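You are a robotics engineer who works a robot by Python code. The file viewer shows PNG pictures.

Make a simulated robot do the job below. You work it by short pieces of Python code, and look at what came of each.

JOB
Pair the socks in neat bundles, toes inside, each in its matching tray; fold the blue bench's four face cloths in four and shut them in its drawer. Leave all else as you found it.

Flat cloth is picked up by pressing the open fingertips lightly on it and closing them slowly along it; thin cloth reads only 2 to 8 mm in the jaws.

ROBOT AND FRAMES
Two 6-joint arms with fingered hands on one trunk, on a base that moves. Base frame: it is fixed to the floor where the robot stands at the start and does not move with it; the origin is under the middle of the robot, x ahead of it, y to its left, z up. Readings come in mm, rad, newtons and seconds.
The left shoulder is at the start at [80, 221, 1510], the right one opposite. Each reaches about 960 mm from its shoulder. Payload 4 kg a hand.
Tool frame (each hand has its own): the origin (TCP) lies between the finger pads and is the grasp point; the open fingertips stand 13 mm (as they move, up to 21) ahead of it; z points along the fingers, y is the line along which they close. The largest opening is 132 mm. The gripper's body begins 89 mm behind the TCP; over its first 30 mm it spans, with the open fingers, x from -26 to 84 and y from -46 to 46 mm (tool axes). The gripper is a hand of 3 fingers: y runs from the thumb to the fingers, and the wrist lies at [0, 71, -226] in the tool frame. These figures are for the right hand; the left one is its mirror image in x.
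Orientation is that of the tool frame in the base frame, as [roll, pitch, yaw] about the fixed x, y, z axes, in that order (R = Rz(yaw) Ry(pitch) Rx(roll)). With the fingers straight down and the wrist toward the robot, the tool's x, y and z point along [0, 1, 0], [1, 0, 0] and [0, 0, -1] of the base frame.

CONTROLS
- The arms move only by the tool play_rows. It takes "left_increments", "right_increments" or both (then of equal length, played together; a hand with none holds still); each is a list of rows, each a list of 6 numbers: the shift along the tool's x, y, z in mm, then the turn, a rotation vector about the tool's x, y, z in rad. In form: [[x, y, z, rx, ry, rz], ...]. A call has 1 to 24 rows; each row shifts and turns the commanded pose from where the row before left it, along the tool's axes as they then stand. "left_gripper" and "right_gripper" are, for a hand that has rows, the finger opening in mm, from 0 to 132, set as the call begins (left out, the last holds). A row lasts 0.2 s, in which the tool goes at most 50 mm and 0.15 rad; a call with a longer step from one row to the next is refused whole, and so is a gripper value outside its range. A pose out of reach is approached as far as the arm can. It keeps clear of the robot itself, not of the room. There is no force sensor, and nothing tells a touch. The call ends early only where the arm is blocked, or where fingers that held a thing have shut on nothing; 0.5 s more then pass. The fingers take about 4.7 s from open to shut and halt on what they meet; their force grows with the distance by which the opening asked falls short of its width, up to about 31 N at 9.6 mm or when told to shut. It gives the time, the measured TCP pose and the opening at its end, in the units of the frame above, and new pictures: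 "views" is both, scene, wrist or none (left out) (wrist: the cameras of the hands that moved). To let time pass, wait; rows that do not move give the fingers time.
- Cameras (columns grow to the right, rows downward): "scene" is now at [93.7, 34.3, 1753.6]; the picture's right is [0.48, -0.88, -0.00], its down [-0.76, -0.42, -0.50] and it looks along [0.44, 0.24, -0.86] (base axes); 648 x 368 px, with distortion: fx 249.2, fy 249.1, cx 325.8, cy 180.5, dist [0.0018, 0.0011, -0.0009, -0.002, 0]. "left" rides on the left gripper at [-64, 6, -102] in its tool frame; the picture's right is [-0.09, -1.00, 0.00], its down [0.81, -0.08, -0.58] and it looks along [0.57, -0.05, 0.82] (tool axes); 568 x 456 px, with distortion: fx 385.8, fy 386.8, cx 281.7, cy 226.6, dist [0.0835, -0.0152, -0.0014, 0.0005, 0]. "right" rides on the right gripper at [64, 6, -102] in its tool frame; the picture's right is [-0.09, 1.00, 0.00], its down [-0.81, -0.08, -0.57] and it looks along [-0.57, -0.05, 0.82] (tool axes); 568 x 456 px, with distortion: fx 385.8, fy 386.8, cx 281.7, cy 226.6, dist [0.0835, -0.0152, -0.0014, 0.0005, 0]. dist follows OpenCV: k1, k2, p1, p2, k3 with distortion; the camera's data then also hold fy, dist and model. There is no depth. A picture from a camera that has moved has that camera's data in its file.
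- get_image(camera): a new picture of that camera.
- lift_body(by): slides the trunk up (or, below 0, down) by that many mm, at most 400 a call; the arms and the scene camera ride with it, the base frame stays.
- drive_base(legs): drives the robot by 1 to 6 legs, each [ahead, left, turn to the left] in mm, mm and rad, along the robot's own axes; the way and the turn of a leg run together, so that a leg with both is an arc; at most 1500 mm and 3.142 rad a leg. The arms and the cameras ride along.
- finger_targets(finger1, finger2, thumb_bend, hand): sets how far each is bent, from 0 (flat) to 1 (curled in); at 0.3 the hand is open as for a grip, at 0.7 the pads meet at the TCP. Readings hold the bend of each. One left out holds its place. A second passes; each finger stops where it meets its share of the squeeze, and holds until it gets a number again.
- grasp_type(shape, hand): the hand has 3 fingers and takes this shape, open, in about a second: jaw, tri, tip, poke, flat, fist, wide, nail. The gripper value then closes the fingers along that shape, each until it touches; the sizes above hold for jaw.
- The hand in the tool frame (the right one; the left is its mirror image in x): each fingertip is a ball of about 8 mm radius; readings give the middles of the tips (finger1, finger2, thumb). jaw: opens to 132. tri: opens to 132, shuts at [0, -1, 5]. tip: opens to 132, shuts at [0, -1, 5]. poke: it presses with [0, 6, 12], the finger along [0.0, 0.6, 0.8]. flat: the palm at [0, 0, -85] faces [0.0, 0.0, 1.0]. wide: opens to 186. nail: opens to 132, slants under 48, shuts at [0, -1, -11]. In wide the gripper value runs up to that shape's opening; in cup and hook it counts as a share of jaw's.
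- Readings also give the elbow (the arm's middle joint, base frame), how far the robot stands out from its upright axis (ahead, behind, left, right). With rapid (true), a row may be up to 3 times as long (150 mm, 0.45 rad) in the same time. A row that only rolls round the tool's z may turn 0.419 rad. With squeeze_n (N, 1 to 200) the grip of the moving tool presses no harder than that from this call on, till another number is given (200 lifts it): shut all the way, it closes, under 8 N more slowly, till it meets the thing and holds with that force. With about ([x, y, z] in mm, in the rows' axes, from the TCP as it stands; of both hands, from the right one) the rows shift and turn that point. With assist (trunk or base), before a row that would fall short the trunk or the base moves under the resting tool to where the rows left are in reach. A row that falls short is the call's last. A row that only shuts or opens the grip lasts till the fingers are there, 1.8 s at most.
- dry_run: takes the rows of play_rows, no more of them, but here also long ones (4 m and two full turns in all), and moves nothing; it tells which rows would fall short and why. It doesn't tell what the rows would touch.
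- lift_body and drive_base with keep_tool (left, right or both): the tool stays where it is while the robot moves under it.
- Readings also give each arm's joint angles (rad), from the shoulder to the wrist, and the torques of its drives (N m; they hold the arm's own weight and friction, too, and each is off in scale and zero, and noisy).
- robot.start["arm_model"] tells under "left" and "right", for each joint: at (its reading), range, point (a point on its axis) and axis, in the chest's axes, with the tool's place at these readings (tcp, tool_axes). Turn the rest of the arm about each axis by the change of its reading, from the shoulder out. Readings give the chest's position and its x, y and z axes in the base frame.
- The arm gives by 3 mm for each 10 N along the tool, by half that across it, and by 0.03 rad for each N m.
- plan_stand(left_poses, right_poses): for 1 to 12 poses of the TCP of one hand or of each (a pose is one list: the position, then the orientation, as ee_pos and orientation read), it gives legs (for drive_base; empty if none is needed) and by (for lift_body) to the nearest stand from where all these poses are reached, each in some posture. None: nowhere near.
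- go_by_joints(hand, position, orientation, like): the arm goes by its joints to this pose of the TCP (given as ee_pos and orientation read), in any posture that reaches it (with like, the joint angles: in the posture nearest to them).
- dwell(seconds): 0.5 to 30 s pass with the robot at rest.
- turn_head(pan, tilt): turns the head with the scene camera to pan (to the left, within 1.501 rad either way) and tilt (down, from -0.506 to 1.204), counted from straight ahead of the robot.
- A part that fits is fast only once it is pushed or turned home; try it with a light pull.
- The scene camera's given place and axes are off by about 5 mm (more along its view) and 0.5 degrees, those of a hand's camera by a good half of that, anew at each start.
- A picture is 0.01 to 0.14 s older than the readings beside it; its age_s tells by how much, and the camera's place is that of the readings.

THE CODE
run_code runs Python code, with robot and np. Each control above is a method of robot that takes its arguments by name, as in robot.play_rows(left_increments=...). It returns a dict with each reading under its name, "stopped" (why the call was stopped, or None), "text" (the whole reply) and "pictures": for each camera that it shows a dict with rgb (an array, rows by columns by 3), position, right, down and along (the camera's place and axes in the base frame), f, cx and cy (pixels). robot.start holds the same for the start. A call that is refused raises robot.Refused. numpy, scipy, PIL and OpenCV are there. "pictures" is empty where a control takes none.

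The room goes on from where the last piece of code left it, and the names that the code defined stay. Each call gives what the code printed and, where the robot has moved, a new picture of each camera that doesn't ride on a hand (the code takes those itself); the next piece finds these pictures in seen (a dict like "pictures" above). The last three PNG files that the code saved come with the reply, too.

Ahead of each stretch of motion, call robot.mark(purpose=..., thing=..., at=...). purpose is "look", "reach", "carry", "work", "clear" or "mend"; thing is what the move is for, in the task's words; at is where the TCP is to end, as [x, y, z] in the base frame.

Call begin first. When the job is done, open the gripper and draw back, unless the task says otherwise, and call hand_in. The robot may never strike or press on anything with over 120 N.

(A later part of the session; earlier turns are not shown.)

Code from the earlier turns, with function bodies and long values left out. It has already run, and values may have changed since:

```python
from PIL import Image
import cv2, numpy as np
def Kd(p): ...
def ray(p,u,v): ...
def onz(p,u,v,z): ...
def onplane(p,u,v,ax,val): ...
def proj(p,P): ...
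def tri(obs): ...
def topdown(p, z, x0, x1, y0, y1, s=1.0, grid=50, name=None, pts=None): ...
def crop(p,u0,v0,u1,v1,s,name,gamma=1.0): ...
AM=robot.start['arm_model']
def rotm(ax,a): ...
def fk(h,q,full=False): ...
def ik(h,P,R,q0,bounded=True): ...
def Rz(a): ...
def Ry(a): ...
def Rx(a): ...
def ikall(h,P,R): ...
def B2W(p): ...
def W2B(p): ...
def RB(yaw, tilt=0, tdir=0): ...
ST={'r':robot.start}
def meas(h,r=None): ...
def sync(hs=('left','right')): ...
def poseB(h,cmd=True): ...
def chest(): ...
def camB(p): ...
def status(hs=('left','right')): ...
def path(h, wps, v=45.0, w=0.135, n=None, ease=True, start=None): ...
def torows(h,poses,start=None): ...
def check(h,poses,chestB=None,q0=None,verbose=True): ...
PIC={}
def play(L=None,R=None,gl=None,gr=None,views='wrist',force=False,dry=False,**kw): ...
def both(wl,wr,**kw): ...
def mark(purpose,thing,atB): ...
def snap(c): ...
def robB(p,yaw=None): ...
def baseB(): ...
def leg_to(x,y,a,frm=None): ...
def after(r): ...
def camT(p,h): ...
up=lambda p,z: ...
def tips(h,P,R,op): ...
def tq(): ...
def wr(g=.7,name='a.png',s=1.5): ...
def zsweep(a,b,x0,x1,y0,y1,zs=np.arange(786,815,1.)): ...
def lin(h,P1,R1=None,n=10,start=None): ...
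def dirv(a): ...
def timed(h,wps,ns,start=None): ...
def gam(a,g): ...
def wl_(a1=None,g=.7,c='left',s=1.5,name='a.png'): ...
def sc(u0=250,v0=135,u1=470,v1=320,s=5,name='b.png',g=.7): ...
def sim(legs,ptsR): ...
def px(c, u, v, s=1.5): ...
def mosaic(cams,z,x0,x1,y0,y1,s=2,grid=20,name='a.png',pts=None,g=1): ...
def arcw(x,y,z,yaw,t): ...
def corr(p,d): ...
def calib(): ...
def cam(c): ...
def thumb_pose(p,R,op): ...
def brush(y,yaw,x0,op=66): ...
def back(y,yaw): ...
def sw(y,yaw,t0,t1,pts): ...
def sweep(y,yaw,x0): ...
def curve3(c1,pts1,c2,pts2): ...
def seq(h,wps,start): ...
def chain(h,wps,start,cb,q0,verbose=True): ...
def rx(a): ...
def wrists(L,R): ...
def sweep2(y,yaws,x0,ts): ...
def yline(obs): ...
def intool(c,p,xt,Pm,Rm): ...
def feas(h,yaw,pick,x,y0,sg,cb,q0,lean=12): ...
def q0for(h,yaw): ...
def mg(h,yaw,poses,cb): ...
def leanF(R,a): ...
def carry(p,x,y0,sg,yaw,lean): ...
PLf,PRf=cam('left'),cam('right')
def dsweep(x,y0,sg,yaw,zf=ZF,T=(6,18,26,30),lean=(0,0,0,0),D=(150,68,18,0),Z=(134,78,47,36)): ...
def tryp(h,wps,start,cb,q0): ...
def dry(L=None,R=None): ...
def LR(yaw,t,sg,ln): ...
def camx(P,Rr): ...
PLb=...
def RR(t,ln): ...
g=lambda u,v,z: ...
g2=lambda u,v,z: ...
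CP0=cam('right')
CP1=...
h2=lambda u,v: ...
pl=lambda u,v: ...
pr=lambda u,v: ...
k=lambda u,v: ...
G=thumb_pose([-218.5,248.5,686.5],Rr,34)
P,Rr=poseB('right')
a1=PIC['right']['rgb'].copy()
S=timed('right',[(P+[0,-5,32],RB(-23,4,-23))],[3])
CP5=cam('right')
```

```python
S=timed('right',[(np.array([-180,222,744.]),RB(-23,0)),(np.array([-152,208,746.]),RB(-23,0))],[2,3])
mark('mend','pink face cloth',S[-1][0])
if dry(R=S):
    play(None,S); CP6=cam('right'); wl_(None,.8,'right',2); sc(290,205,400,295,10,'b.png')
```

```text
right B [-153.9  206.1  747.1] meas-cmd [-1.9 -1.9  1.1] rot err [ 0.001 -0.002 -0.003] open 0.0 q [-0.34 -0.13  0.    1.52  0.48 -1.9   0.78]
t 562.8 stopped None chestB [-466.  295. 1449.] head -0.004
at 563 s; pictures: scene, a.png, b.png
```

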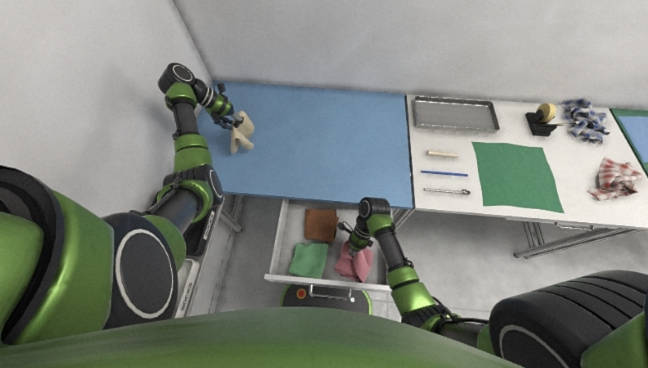

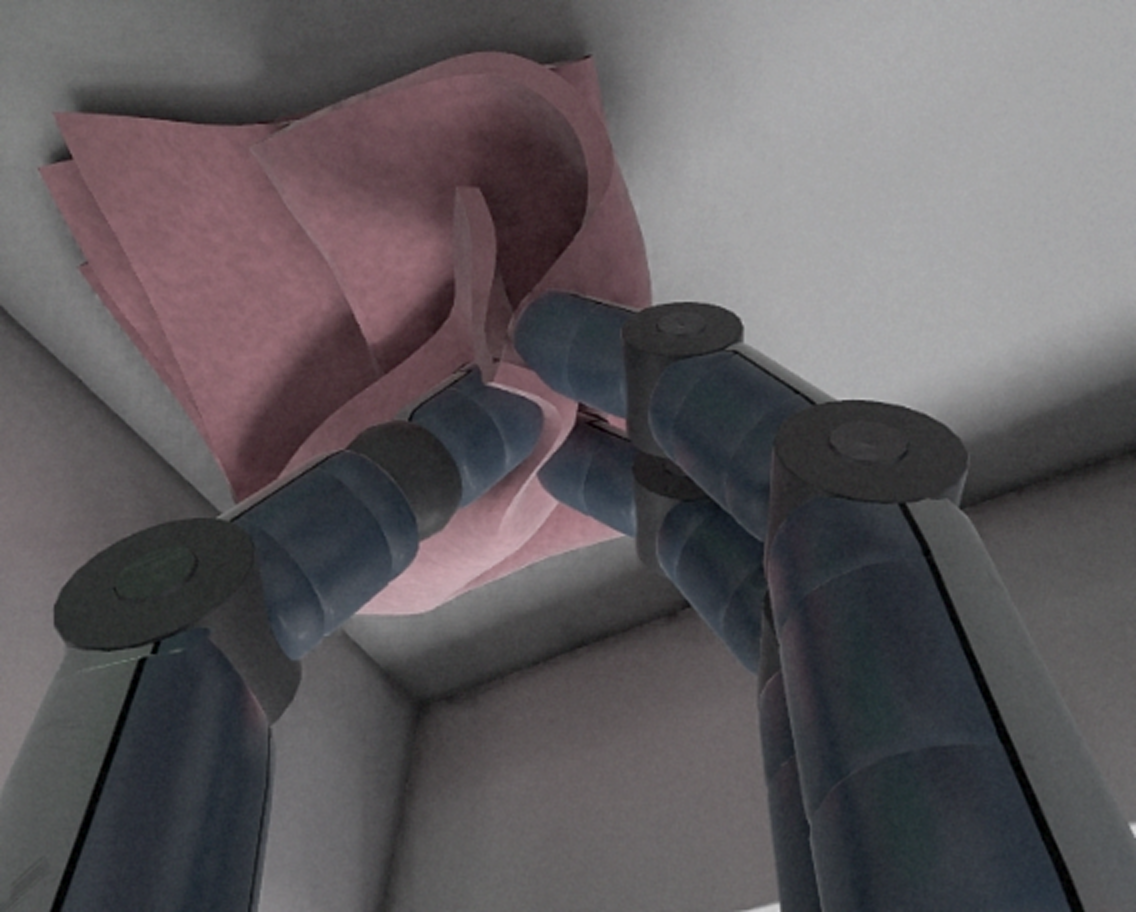

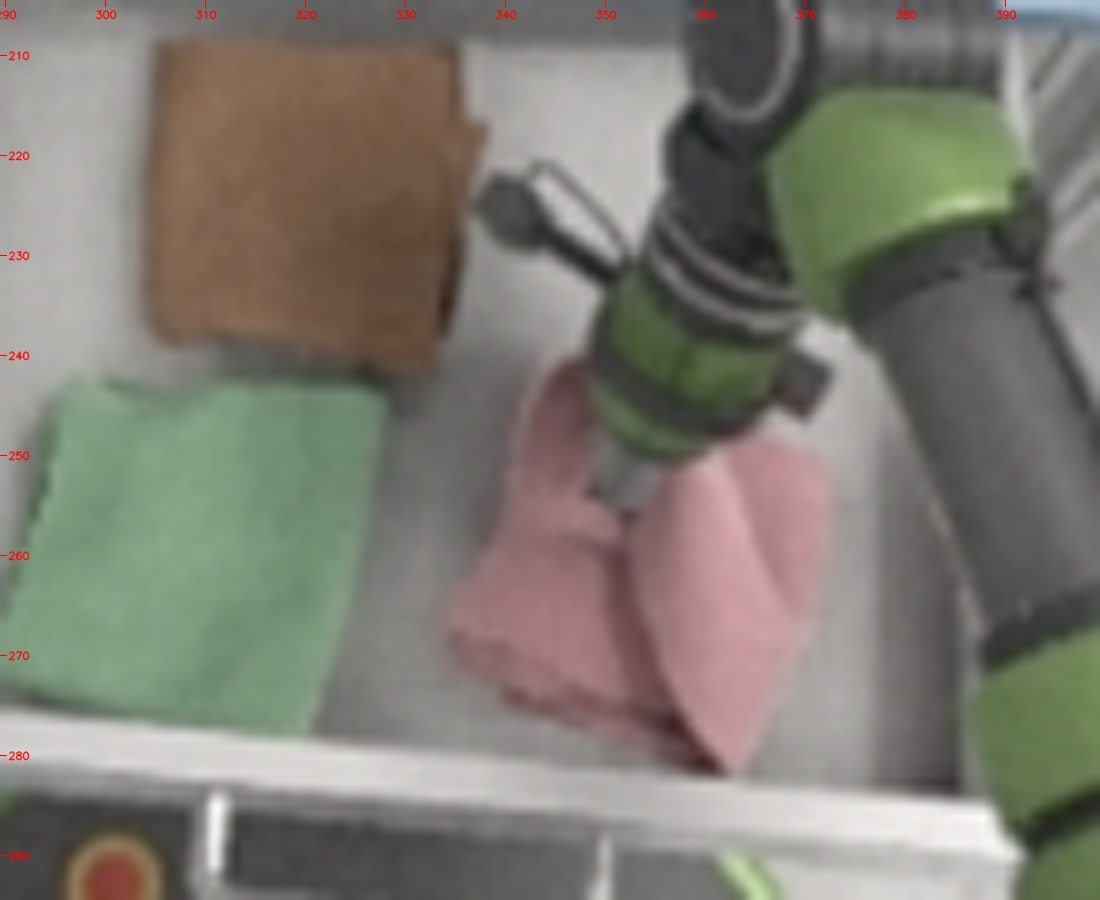

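```python
S=timed('right',[(np.array([-116,197,750.]),RB(-23,0))],[4])
if dry(R=S):
    play(None,S); CP7=cam('right'); wl_(None,.8,'right',2); sc(290,205,400,295,10,'b.png')
```

```text
right B [-117.5  195.   750.8] meas-cmd [-1.5 -2.   0.8] rot err [ 0.001 -0.002 -0.003] open 0.0 q [-0.28 -0.05  0.    1.45  0.45 -1.94  0.72]
t 564.1 stopped None chestB [-466.  295. 1449.] head -0.004
at 564 s; pictures: scene, a.png, b.png
```

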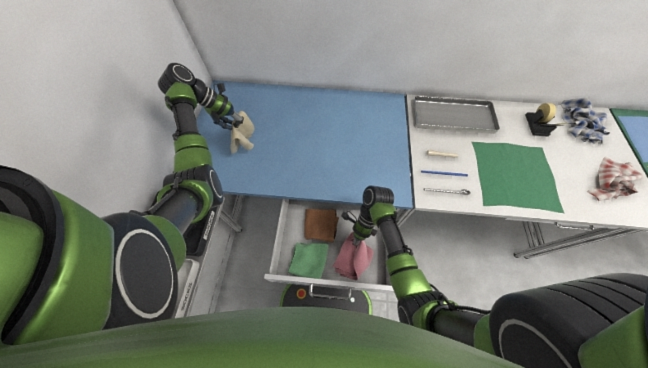

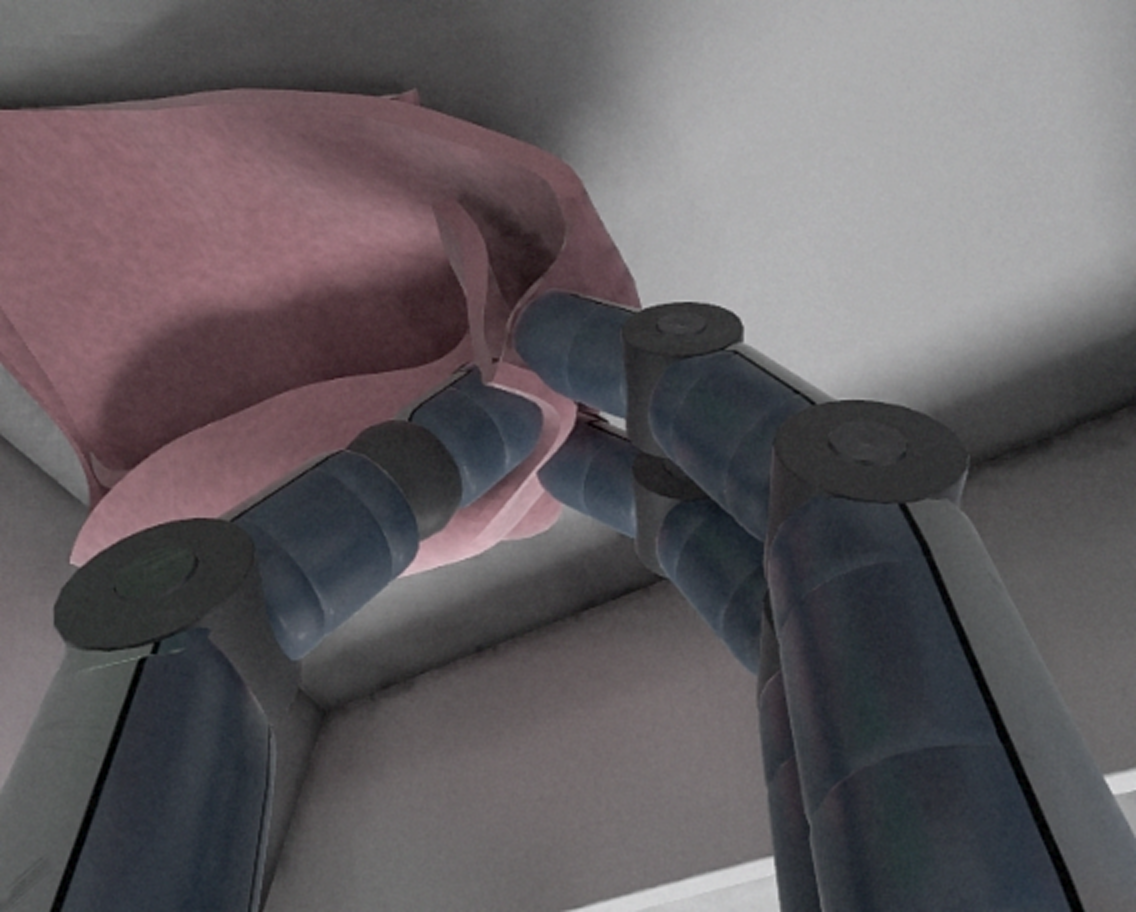

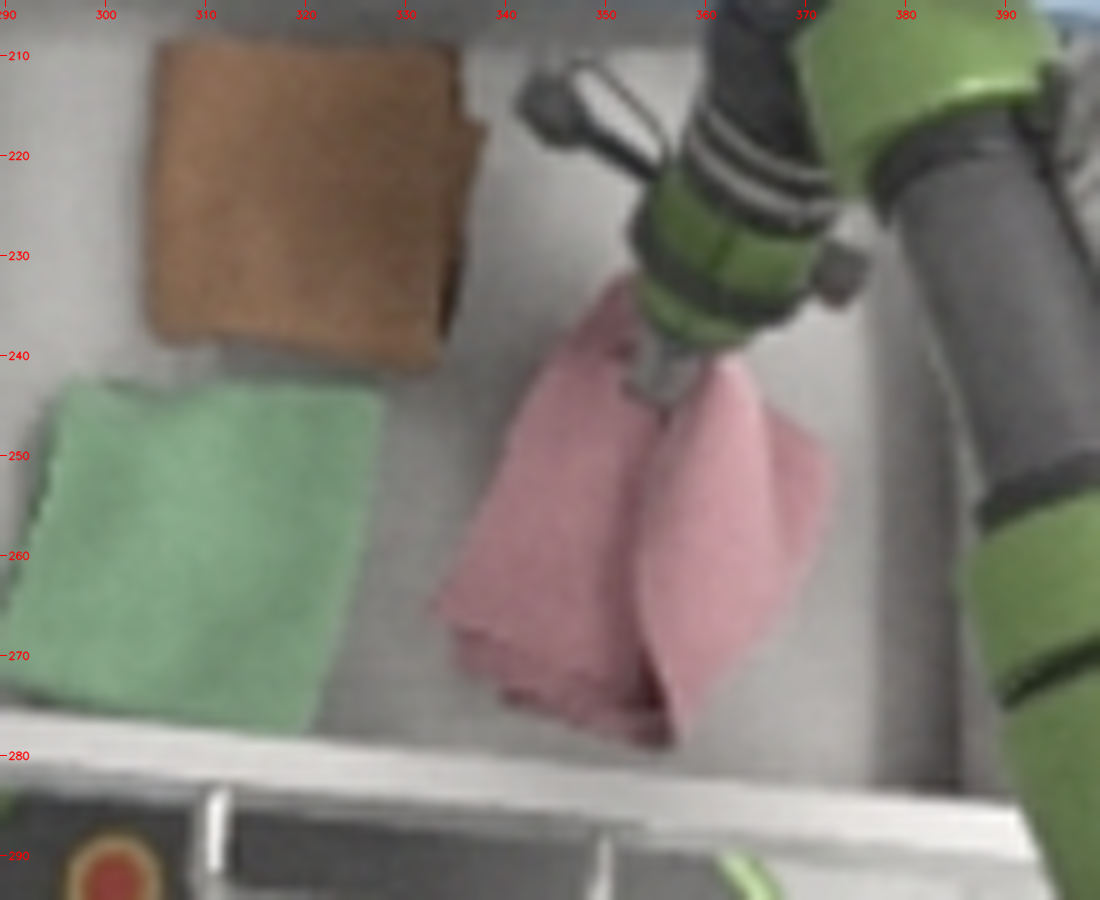

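```python
S=timed('right',[(np.array([-160,217,745.]),RB(-23,6,157)),(np.array([-203,242,728.]),RB(-23,14,157)),(np.array([-214,248,710.]),RB(-23,14,157)),(np.array([-202,243,692.]),RB(-23,4,157))],[3,2,2,3])
mark('mend','pink face cloth',S[-1][0])
if dry(R=S):
    play(None,S); CP8=cam('right'); wl_(None,.8,'right',2); sc(290,205,400,295,10,'b.png')
```

```text
right B [-203.   241.4  694.3] meas-cmd [-1.  -1.6  2.3] rot err [-0.001 -0.002 -0.001] open 0.0 q [-0.48 -0.12  0.    1.33  0.57 -1.73  0.81]
t 567.0 stopped None chestB [-467.  296. 1449.] head -0.004
at 567 s; pictures: scene, a.png, b.png
```

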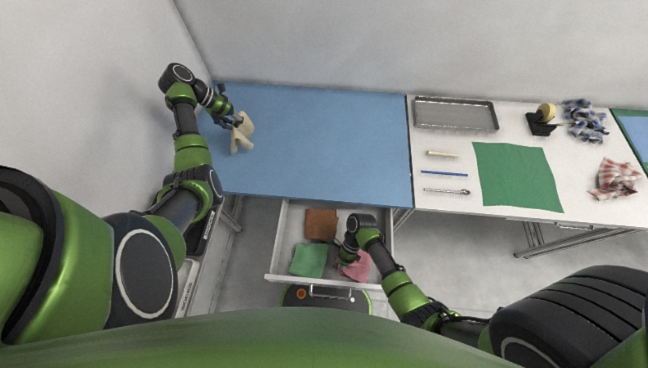

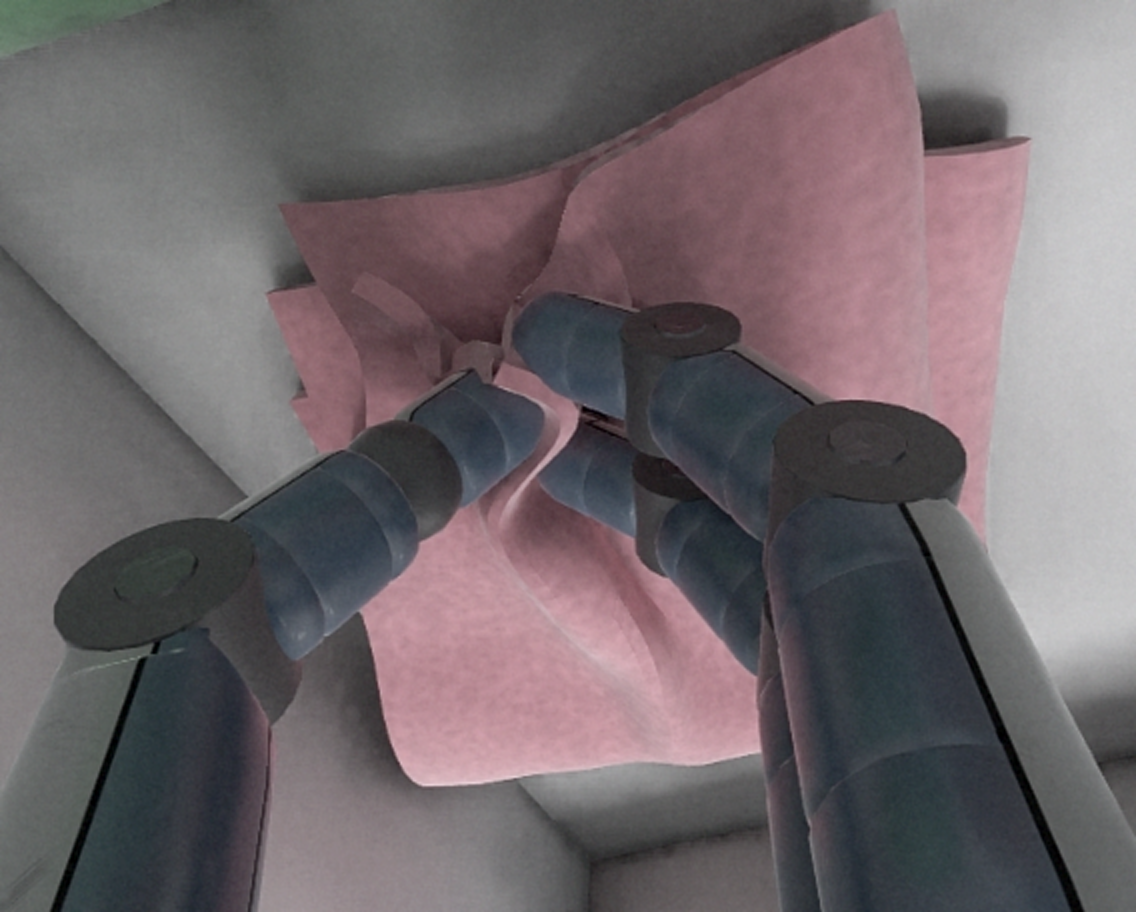

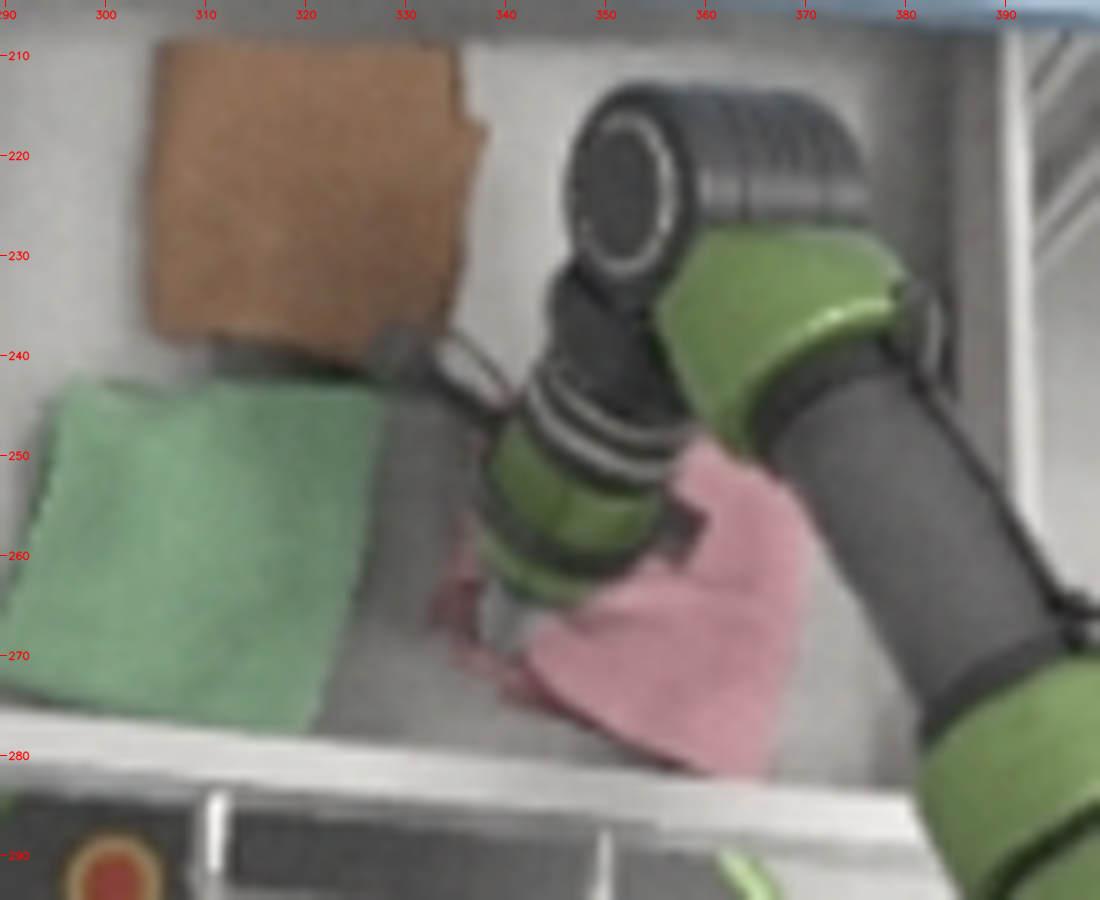

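```python
P,Rr=poseB('right'); d=Rr[:,1].copy(); d[2]=0
S=timed('right',[(P+d*3+[0,0,1],Rr),(P+d*5+[0,0,8],Rr),(np.array([-175,250,735.]),RB(-23,0)),(np.array([-150,250,765.]),RB(-30,0))],[5,2,2,2])
mark('clear','pink face cloth',S[-1][0])
if dry(R=S):
    play(None,S,gr=44); CP9=cam('right'); wl_(None,.7,'right',2); sc(290,195,400,295,10,'b.png')
Image.fromarray(cv2.resize(gam(PLb['rgb'],.7),None,fx=2,fy=2,interpolation=cv2.INTER_CUBIC)).save('c.png')
```

```text
right B [-151.6  248.1  765.6] meas-cmd [-1.6 -1.9  0.6] rot err [-0.004  0.001  0.002] open 43.9 q [-0.44 -0.11  0.    1.56  0.58 -1.84  1.  ]
t 570.4 stopped None chestB [-466.  296. 1449.] head -0.004
at 570 s; pictures: scene, a.png, b.png, c.png
```

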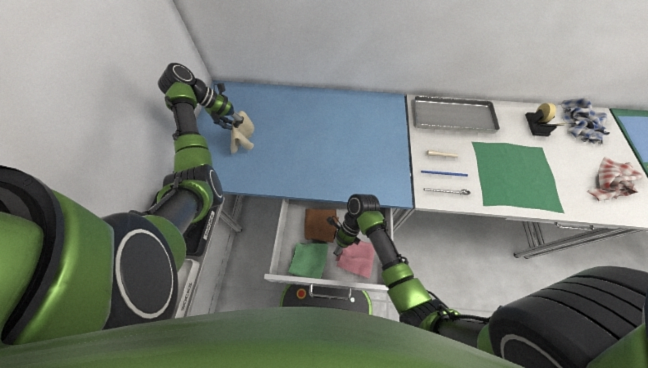

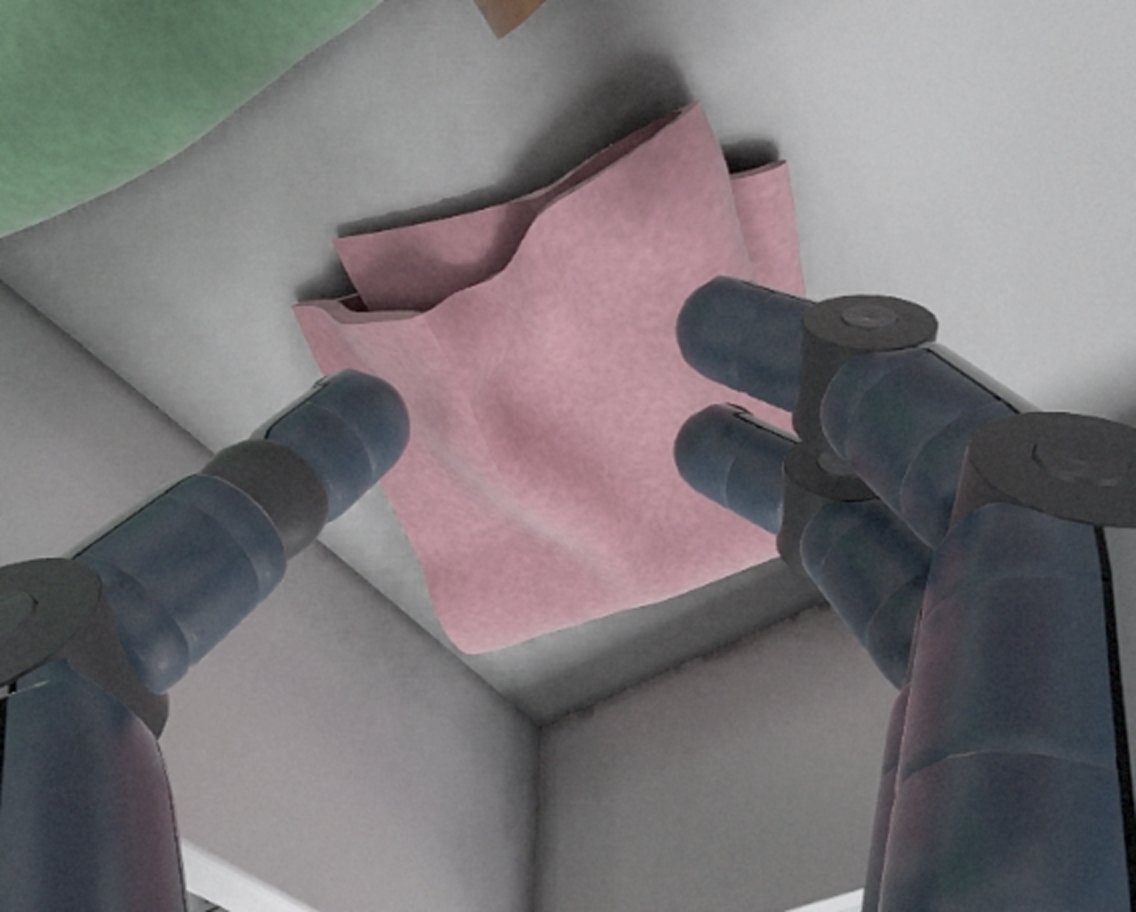

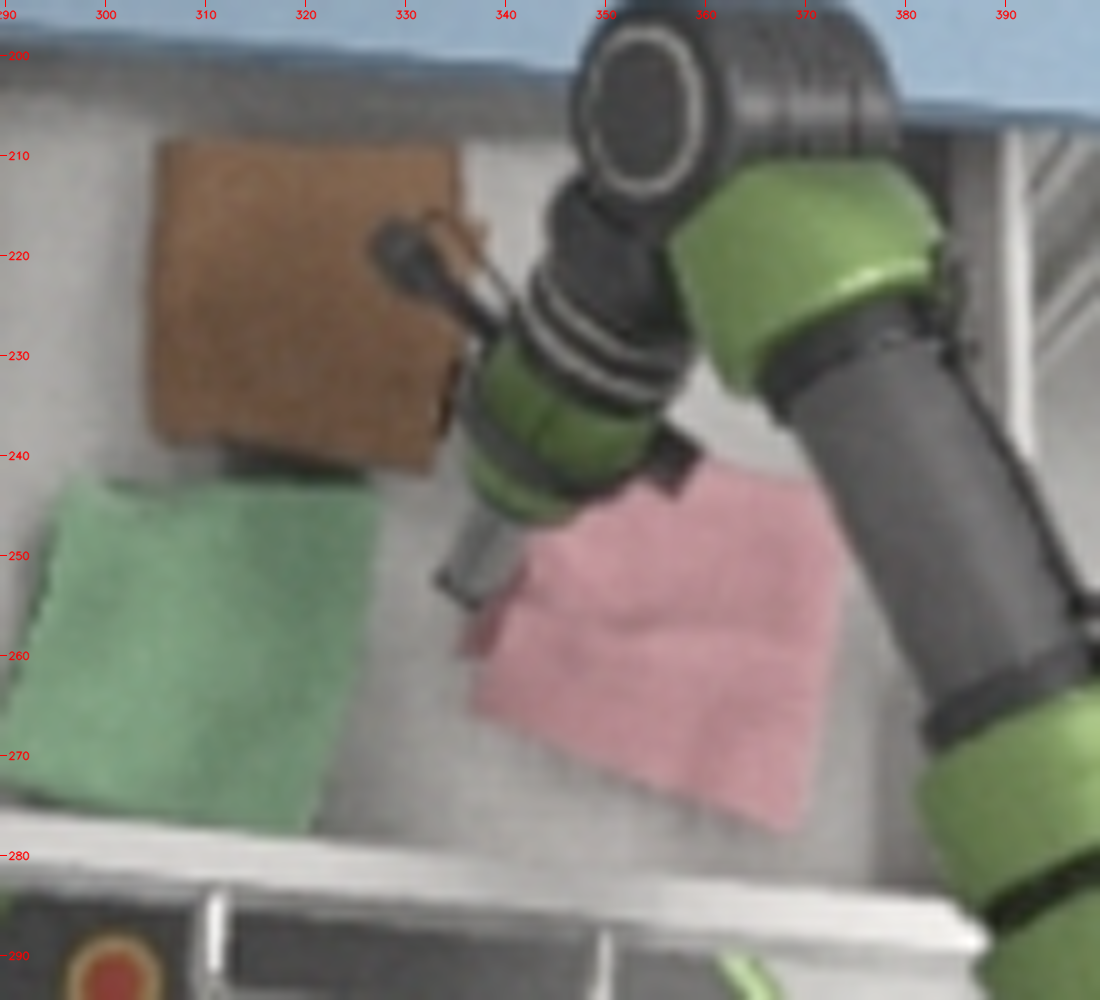

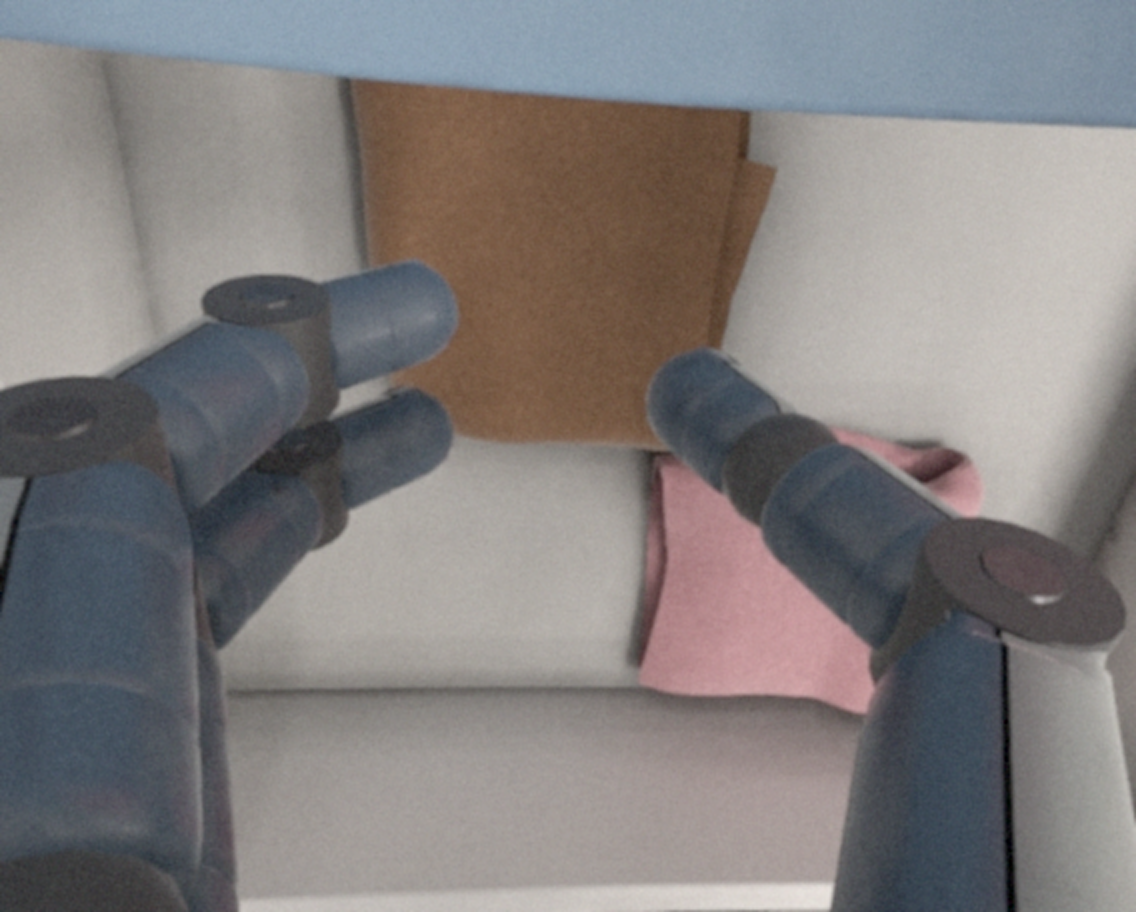

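```python
snap('right'); CP9=cam('right')
for nm,p,z in [('top near',(294,306),676),('2nd near',(335,241),672),('up far',(700,102),676),('low far',(786,161),671),('fold near',(462,650),680)]:
    print(nm,np.round(onz(CP9,*h2(*p),z)))
crop(CP9,130,35,420,200,4,'a.png',gamma=.6)
mosaic([CP9,PLb],674,-300,30,80,440,s=2,grid=20,name='b.png',g=.7)
print('brown 2nd corner',np.round(onz(PLb,*h2(776,168),668)), tri([(PLb,*h2(776,168)),(CP1,*h2(1077,72))]))
```

```text
top near [-219.  270.  676.]
2nd near [-200.  276.  672.]
up far [-108.  252.  676.]
low far [-97. 227. 671.]
fold near [-266.  143.  680.]
brown 2nd corner [-26. 272. 668.] (array([-33.359, 254.943, 605.946]), [array([-6.3, -0. ]), array([ 1. , 11.3])])
at 570 s; pictures: a.png, b.png
```

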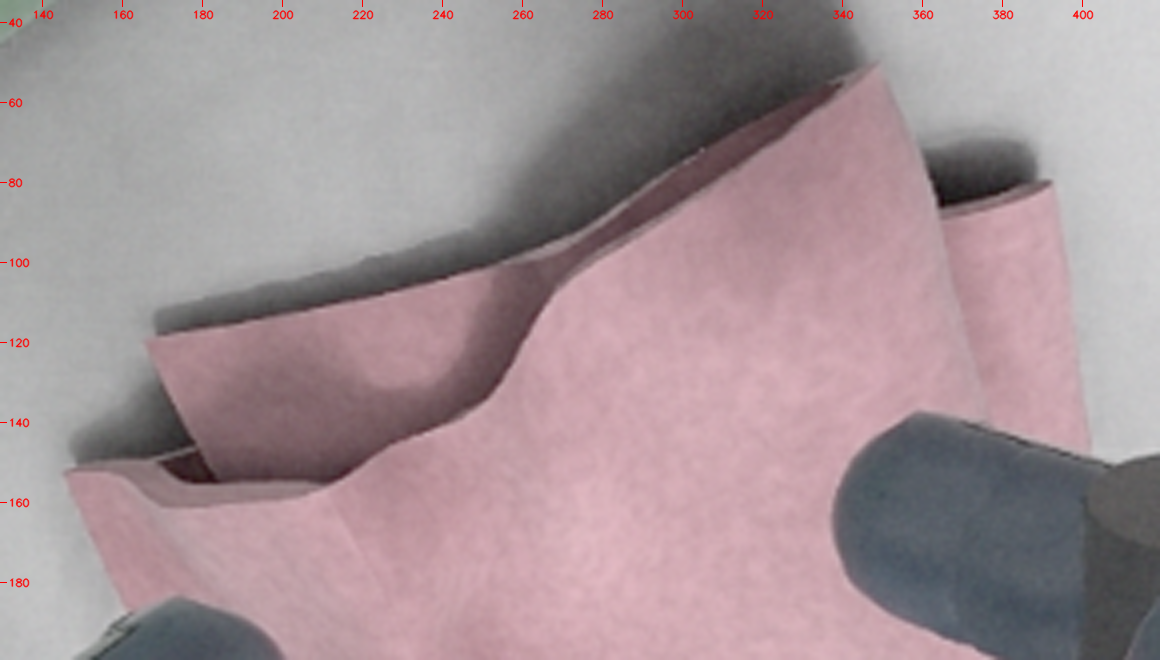

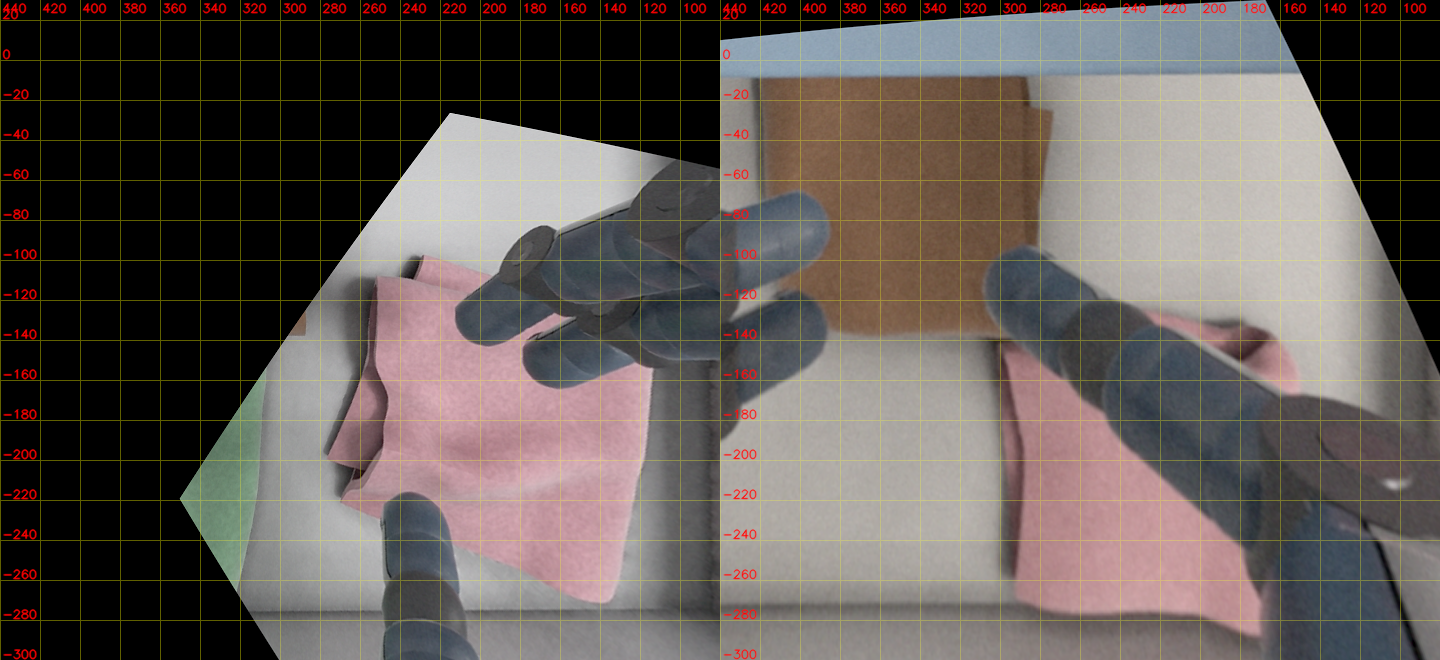

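```python
cams=[k for k,v in globals().items() if isinstance(v,dict) and 'rgb' in v]
print(cams)
mosaic([PLf],805,-30,230,330,660,s=3,grid=20,name='a.png',g=.7)
Image.fromarray(cv2.resize(gam(PLf['rgb'],.7),None,fx=2,fy=2,interpolation=cv2.INTER_CUBIC)).save('b.png')
Image.fromarray(cv2.resize(gam(CP0['rgb'][:130,:130],.6),None,fx=7,fy=7,interpolation=cv2.INTER_CUBIC)).save('c.png')
```

```text
['q', 'S0', 'RC', 'LC', 'S1', 'S2', 's2', 'l1', 'l2', 'r2', 'rt', 'lt', 'l3', 'r3', 's3', 'l4', 'r4', 'l5', 'r5', 'PL', 'PR', 'l6', 'r6', 's6', 'l7', 's7', 'l8', 'r8', 'l9', 'r9', 's9', 's10', 's11', 'lb1', 'rb1', 'l', 'r_', 's12', 'lA', 'rA', 'sG', 'lG', 'rG', 'lb1c', 'r2c', 'lB', 'rB', 'lB2', 'rB2', 'lB3', 'rB3', 'PL0', 'PR0', 'PS0', 'PL1', 'PR1', 'PS1', 'PL2', 'PR2', 'PL3', 'PR3', 'PS3', 'PL4', 'PR4', 'PL5', 'PR5', 'PL6', 'PR6', 'PL7', 'PR7', 'PS7', 'PL8', 'PL9', 'PLd', 'PRd', 'PLe', 'PRe', 'PS', 'PLf', 'PRf', 'PRp', 'PLb', 'PRg', 'PRp2', 'C0', 'C1', 'CP0', 'CP1', 'CP2', 'CS', 'CP3', 'CP4', 'CGa', 'CGb', 'CG2', 'CG3', 'CG4', 'CG5', 'CP5', 'CP6', 'CP7', 'CP8', 'CP9']
at 570 s; pictures: a.png, b.png, c.png
```

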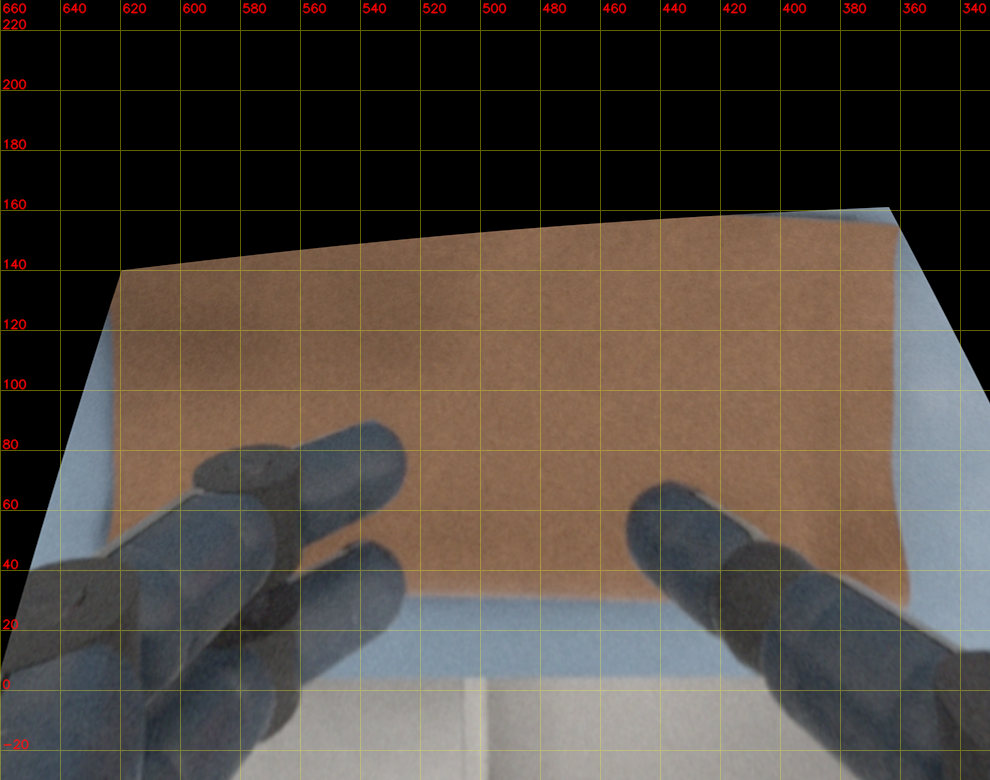

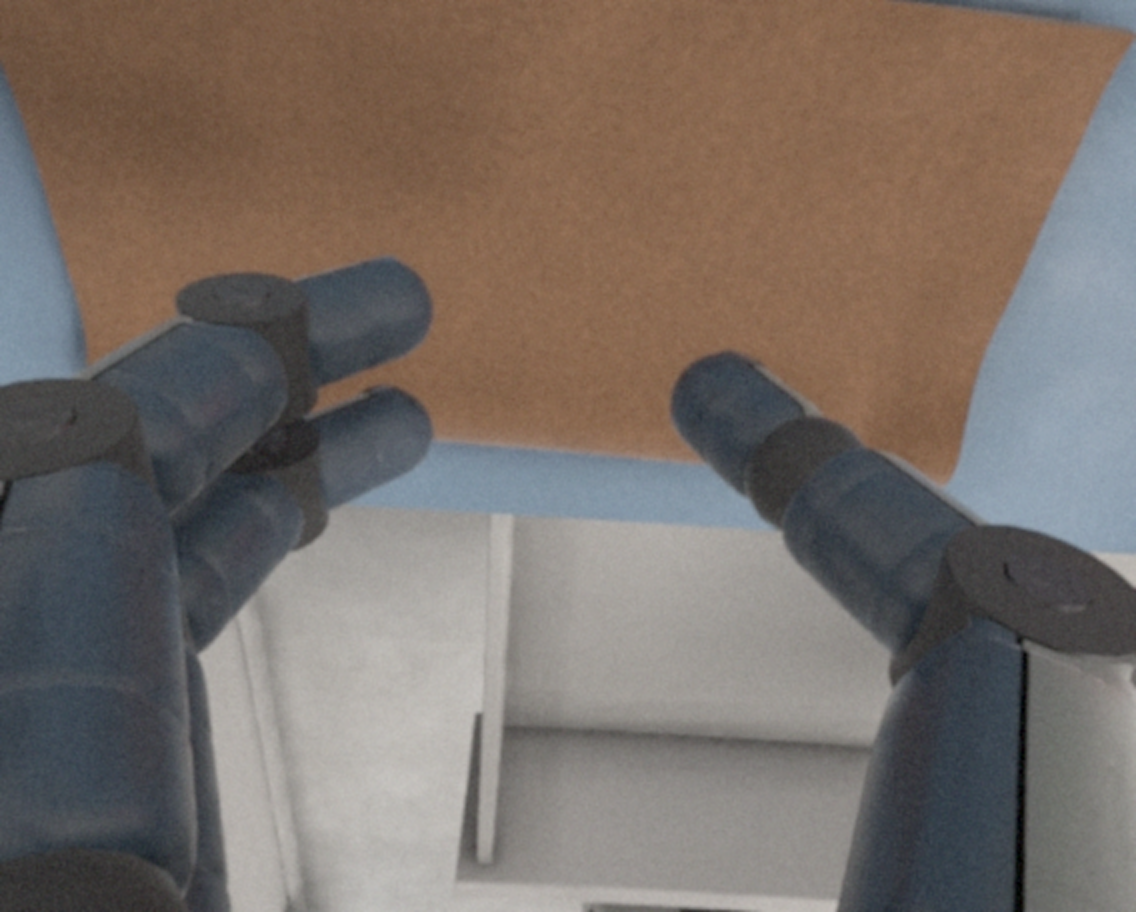

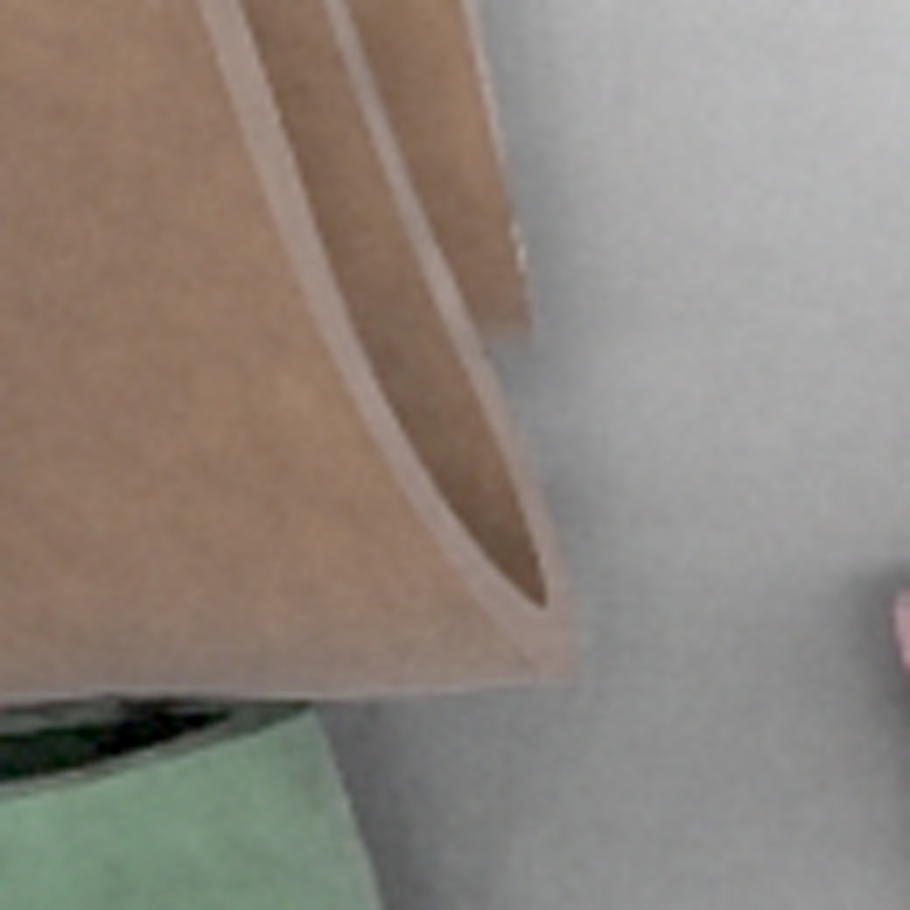

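```python
CS=cam('scene')
print([np.round(onz(CS,u,v,z)) for u,v,z in [(232.5,153,850),(250,148,865),(253,128,880),(241,110,950)]])
def LB(yaw,t,ln): return leanF(RB(yaw,t,yaw-180),ln)
w1=[(np.array([20,470,965.]),LB(88,0,12)),(np.array([-82,200,945.]),LB(84,8,14)),(np.array([-92,100,895.]),LB(82,16,15))]
L1=path('left',w1,v=46)
w2=[(np.array([-93,98,835.]),LB(81,24,16)),(np.array([-91,106,800.]),LB(80,32,18)),(np.array([-85,150,775.]),LB(80,39,22)),(np.array([-77,198,738.]),LB(80,43,26)),(np.array([-71,230,712.]),LB(80,45,28)),(np.array([-68,245,701.]),LB(80,45,28))]
L2=timed('left',w2,[2,2,2,2,2,2],start=L1[-1])
for P,Rr in L2[1::2]: print(np.round(P),'cam',camx(P,Rr),'wrist',np.round(P+Rr@np.array([0,71,-226])),'knuckle',np.round(P+Rr@np.array([0,52,-45])))
R1=path('right',[(np.array([-150,150,830.]),leanF(RB(-50,10,90),15)),(np.array([-160,-70,870.]),RR(35,42))],n=len(L1))
print(len(L1),np.abs(np.array(torows('right',R1))[:,3:]).max())
check('left',L1+L2); check('right',R1)
print(dry(L1,R1))
```

```text
[array([136., 720., 850.]), array([157., 650., 865.]), array([244., 655., 880.]), array([271., 690., 950.])]
[-93.  98. 835.] cam [array([-27., 126., 936.]), array([-33., 138., 964.])] wrist [-118.  253. 1012.] knuckle [-89. 163. 857.]
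[-91. 106. 800.] cam [array([-24., 143., 898.]), array([-30., 159., 924.])] wrist [-109.  283.  956.] knuckle [-83. 173. 814.]
[-85. 150. 775.] cam [array([-21., 195., 871.]), array([-27., 214., 895.])] wrist [-102.  344.  909.] knuckle [-75. 218. 782.]
[-77. 198. 738.] cam [array([-17., 247., 835.]), array([-24., 268., 857.])] wrist [-96. 401. 859.] knuckle [-65. 266. 741.]
[-71. 230. 712.] cam [array([-13., 281., 809.]), array([-20., 303., 830.])] wrist [-90. 437. 826.] knuckle [-58. 298. 713.]
[-68. 245. 701.] cam [array([-10., 296., 798.]), array([-17., 318., 819.])] wrist [-87. 452. 815.] knuckle [-55. 313. 702.]
17 0.057463001575813855
 check left n 29 err 0.0 margin 0.08 (j5) jump 0.20 qend [-0.2   0.15  0.    0.64  1.52 -1.39  0.31]
 check right n 17 err 95.0 margin 0.00 (j5) jump 0.15 qend [ 1.06 -0.27  0.    1.7   1.03 -2.01  0.36]
right hand would fall short: row 8, 9, 10, 11, 12, 13, 14, 15, 16, 17 (row 8: the arm would meet the robot's body; short by 7.0 mm and 0.017 rad; the last pose is in reach with the trunk moved by -500.0 mm; with assist the robot looks for a place from which the rows are in reach)
left fingertips at the last pose, as now bent (base frame): [[558.0, 186.0, 893.0], [535.0, 192.0, 887.0], [540.0, 172.0, 896.0]]
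right fingertips at the last pose, as now bent (base frame): [[472.0, 2.0, 863.0], [455.0, 6.0, 847.0], [447.0, 56.0, 882.0]]
False
at 570 s; pictures: scene
```

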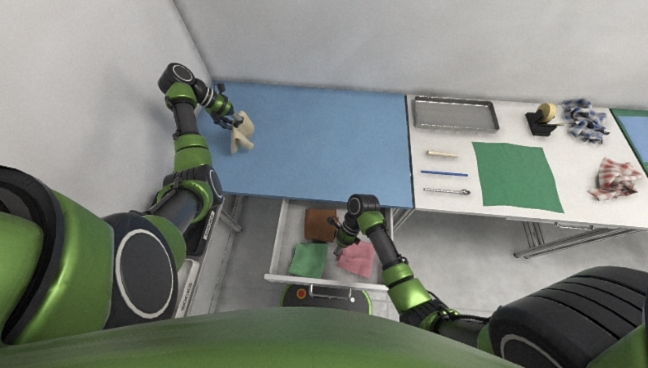

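```python
tgt=np.array([-70,150,680.])
res=[]
for P in [(-90,-60,870),(-100,-100,880),(-110,-140,880),(-80,-40,860)]:
  for yaw in (-90,-110):
    for t in (35,48):
      for ln in (15,25,35):
        Rr=leanF(RB(yaw,t,90),ln)
        S=path('right',[(np.array([-105,150,835.]),leanF(RB(-55,8,90),10)),(np.array(P,float),Rr)],n=17)
        w,m,_=check('right',S,verbose=False)
        c=np.array(P)+Rr@np.array([64,6,-102]); d=Rr@np.array([-.57,-.05,.82]); v=(tgt-c)/np.linalg.norm(tgt-c)
        if w<1: res.append((np.degrees(np.arccos(d@v)),P,yaw,t,ln,round(m,2),np.round(c)))
for r_ in sorted(res,key=lambda a:a[0])[:10]: print(r_)
```

```text
at 570 s; pictures: none, as the robot has not moved
```

```python
res=[]
for P in [(-60,-60,870),(-70,-120,890),(-100,-200,900),(-40,-200,900),(-60,-20,860)]:
  for yaw in (-60,-90,-115):
    for t in (0,15,30):
      for ln in (5,20,35):
        Rr=leanF(RB(yaw,t,90),ln)
        S=path('right',[(np.array([-95,150,835.]),leanF(RB(-50,3,90),10)),(np.array(P,float),Rr)],n=10)
        w,m,qq=check('right',S[-1:],verbose=False)
        c=np.array(P)+Rr@np.array([64,6,-102]); d=Rr@np.array([-.57,-.05,.82]); v=(tgt-c)/np.linalg.norm(tgt-c)
        if w<1: res.append((round(np.degrees(np.arccos(d@v))),P,yaw,t,ln,round(m,2),np.round(c),np.round(qq,2)))
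for r_ in sorted(res,key=lambda a:a[0])[:10]: print(r_)
print(AM['right']['range'])
```

```text
(3, (-60, -20, 860), -115, 30, 35, np.float64(0.05), array([-56., -99., 951.]), array([ 0.88, -0.08,  0.  ,  1.48,  1.33, -1.96,  0.96]))
(9, (-60, -20, 860), -115, 15, 35, np.float64(0.27), array([-66., -78., 966.]), array([ 0.83, -0.24,  0.  ,  1.72,  1.22, -1.73,  0.95]))
(10, (-60, -20, 860), -115, 30, 20, np.float64(0.07), array([-33., -99., 947.]), array([ 0.81, -0.04,  0.  ,  1.52,  1.25, -1.94,  1.25]))
(11, (-60, -60, 870), -115, 30, 20, np.float64(0.0), array([ -33., -139.,  957.]), array([ 0.88,  0.03,  0.  ,  1.46,  1.25, -2.01,  1.25]))
(12, (-60, -20, 860), -115, 15, 20, np.float64(0.26), array([-39., -78., 964.]), array([ 0.73, -0.17,  0.  ,  1.75,  1.09, -1.75,  1.25]))
(13, (-60, -60, 870), -115, 15, 35, np.float64(0.18), array([ -66., -118.,  976.]), array([ 0.92, -0.16,  0.  ,  1.68,  1.21, -1.83,  0.95]))
(15, (-60, -60, 870), -115, 15, 20, np.float64(0.16), array([ -39., -118.,  974.]), array([ 0.82, -0.1 ,  0.  ,  1.71,  1.09, -1.84,  1.24]))
(17, (-70, -120, 890), -115, 15, 35, np.float64(0.05), array([ -76., -178.,  996.]), array([ 1.04, -0.05,  0.  ,  1.63,  1.21, -1.96,  0.96]))
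(17, (-60, -20, 860), -115, 30, 5, np.float64(0.07), array([-11., -99., 937.]), array([ 0.73,  0.03,  0.  ,  1.49,  1.17, -1.93,  1.51]))
(18, (-60, -60, 870), -115, 30, 5, np.float64(0.0), array([ -11., -139.,  947.]), array([ 0.8 ,  0.1 ,  0.  ,  1.43,  1.16, -2.01,  1.5 ]))
[[-1.8675, 1.8675], [-1.15192, 2.16421], [0.0, 0.0], [0.03491, 2.56563], [-2.86234, 2.86234], [-2.00713, 2.00713], [-3.00197, 3.00197]]
at 570 s; pictures: none, as the robot has not moved
```

```python
R1=path('right',[(np.array([-105,150,835.]),leanF(RB(-55,3,90),10)),(np.array([-85,-75,880.]),leanF(RB(-110,15,90),28))],n=13)
R1=R1+[R1[-1]]*(len(L1)-len(R1))
w2=[(np.array([-96,98,835.]),LB(81,24,16)),(np.array([-95,106,800.]),LB(80,31,18)),(np.array([-90,150,775.]),LB(80,37,22)),(np.array([-83,198,738.]),LB(80,41,26)),(np.array([-77,230,712.]),LB(80,42,28)),(np.array([-74,245,701.]),LB(80,42,28))]
L2=timed('left',w2,[2,2,2,2,2,2],start=L1[-1])
check('right',R1); print(np.linalg.norm(np.array(torows('right',R1))[:,3:],axis=1).max())
if dry(L1+L2[:6],R1+[R1[-1]]*6):
    mark('carry','beige face cloth',L2[-1][0])
    play(L1,R1); wr(.8,'a.png'); sc(280,140,460,300,6,'b.png')
```

```text
check right n 17 err 0.0 margin 0.04 (j5) jump 0.15 qend [ 0.95 -0.13  0.    1.74  1.12 -1.96  1.01]
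0.1258216521544257
left B [-93.7 100.6 894.7] meas-cmd [-1.7  0.6 -0.3] rot err [ 0.002 -0.006  0.003] open 7.5 q [-0.83  0.01  0.    1.72  0.67 -1.    1.98]
right B [-86.7 -76.4 880.6] meas-cmd [-1.7 -1.4  0.6] rot err [-0.002  0.001  0.   ] open 43.9 q [ 0.96 -0.14  0.    1.75  1.12 -1.97  1.01]
t 575.2 stopped None chestB [-468.  293. 1449.] head -0.004
at 576 s; pictures: scene, a.png, b.png
```

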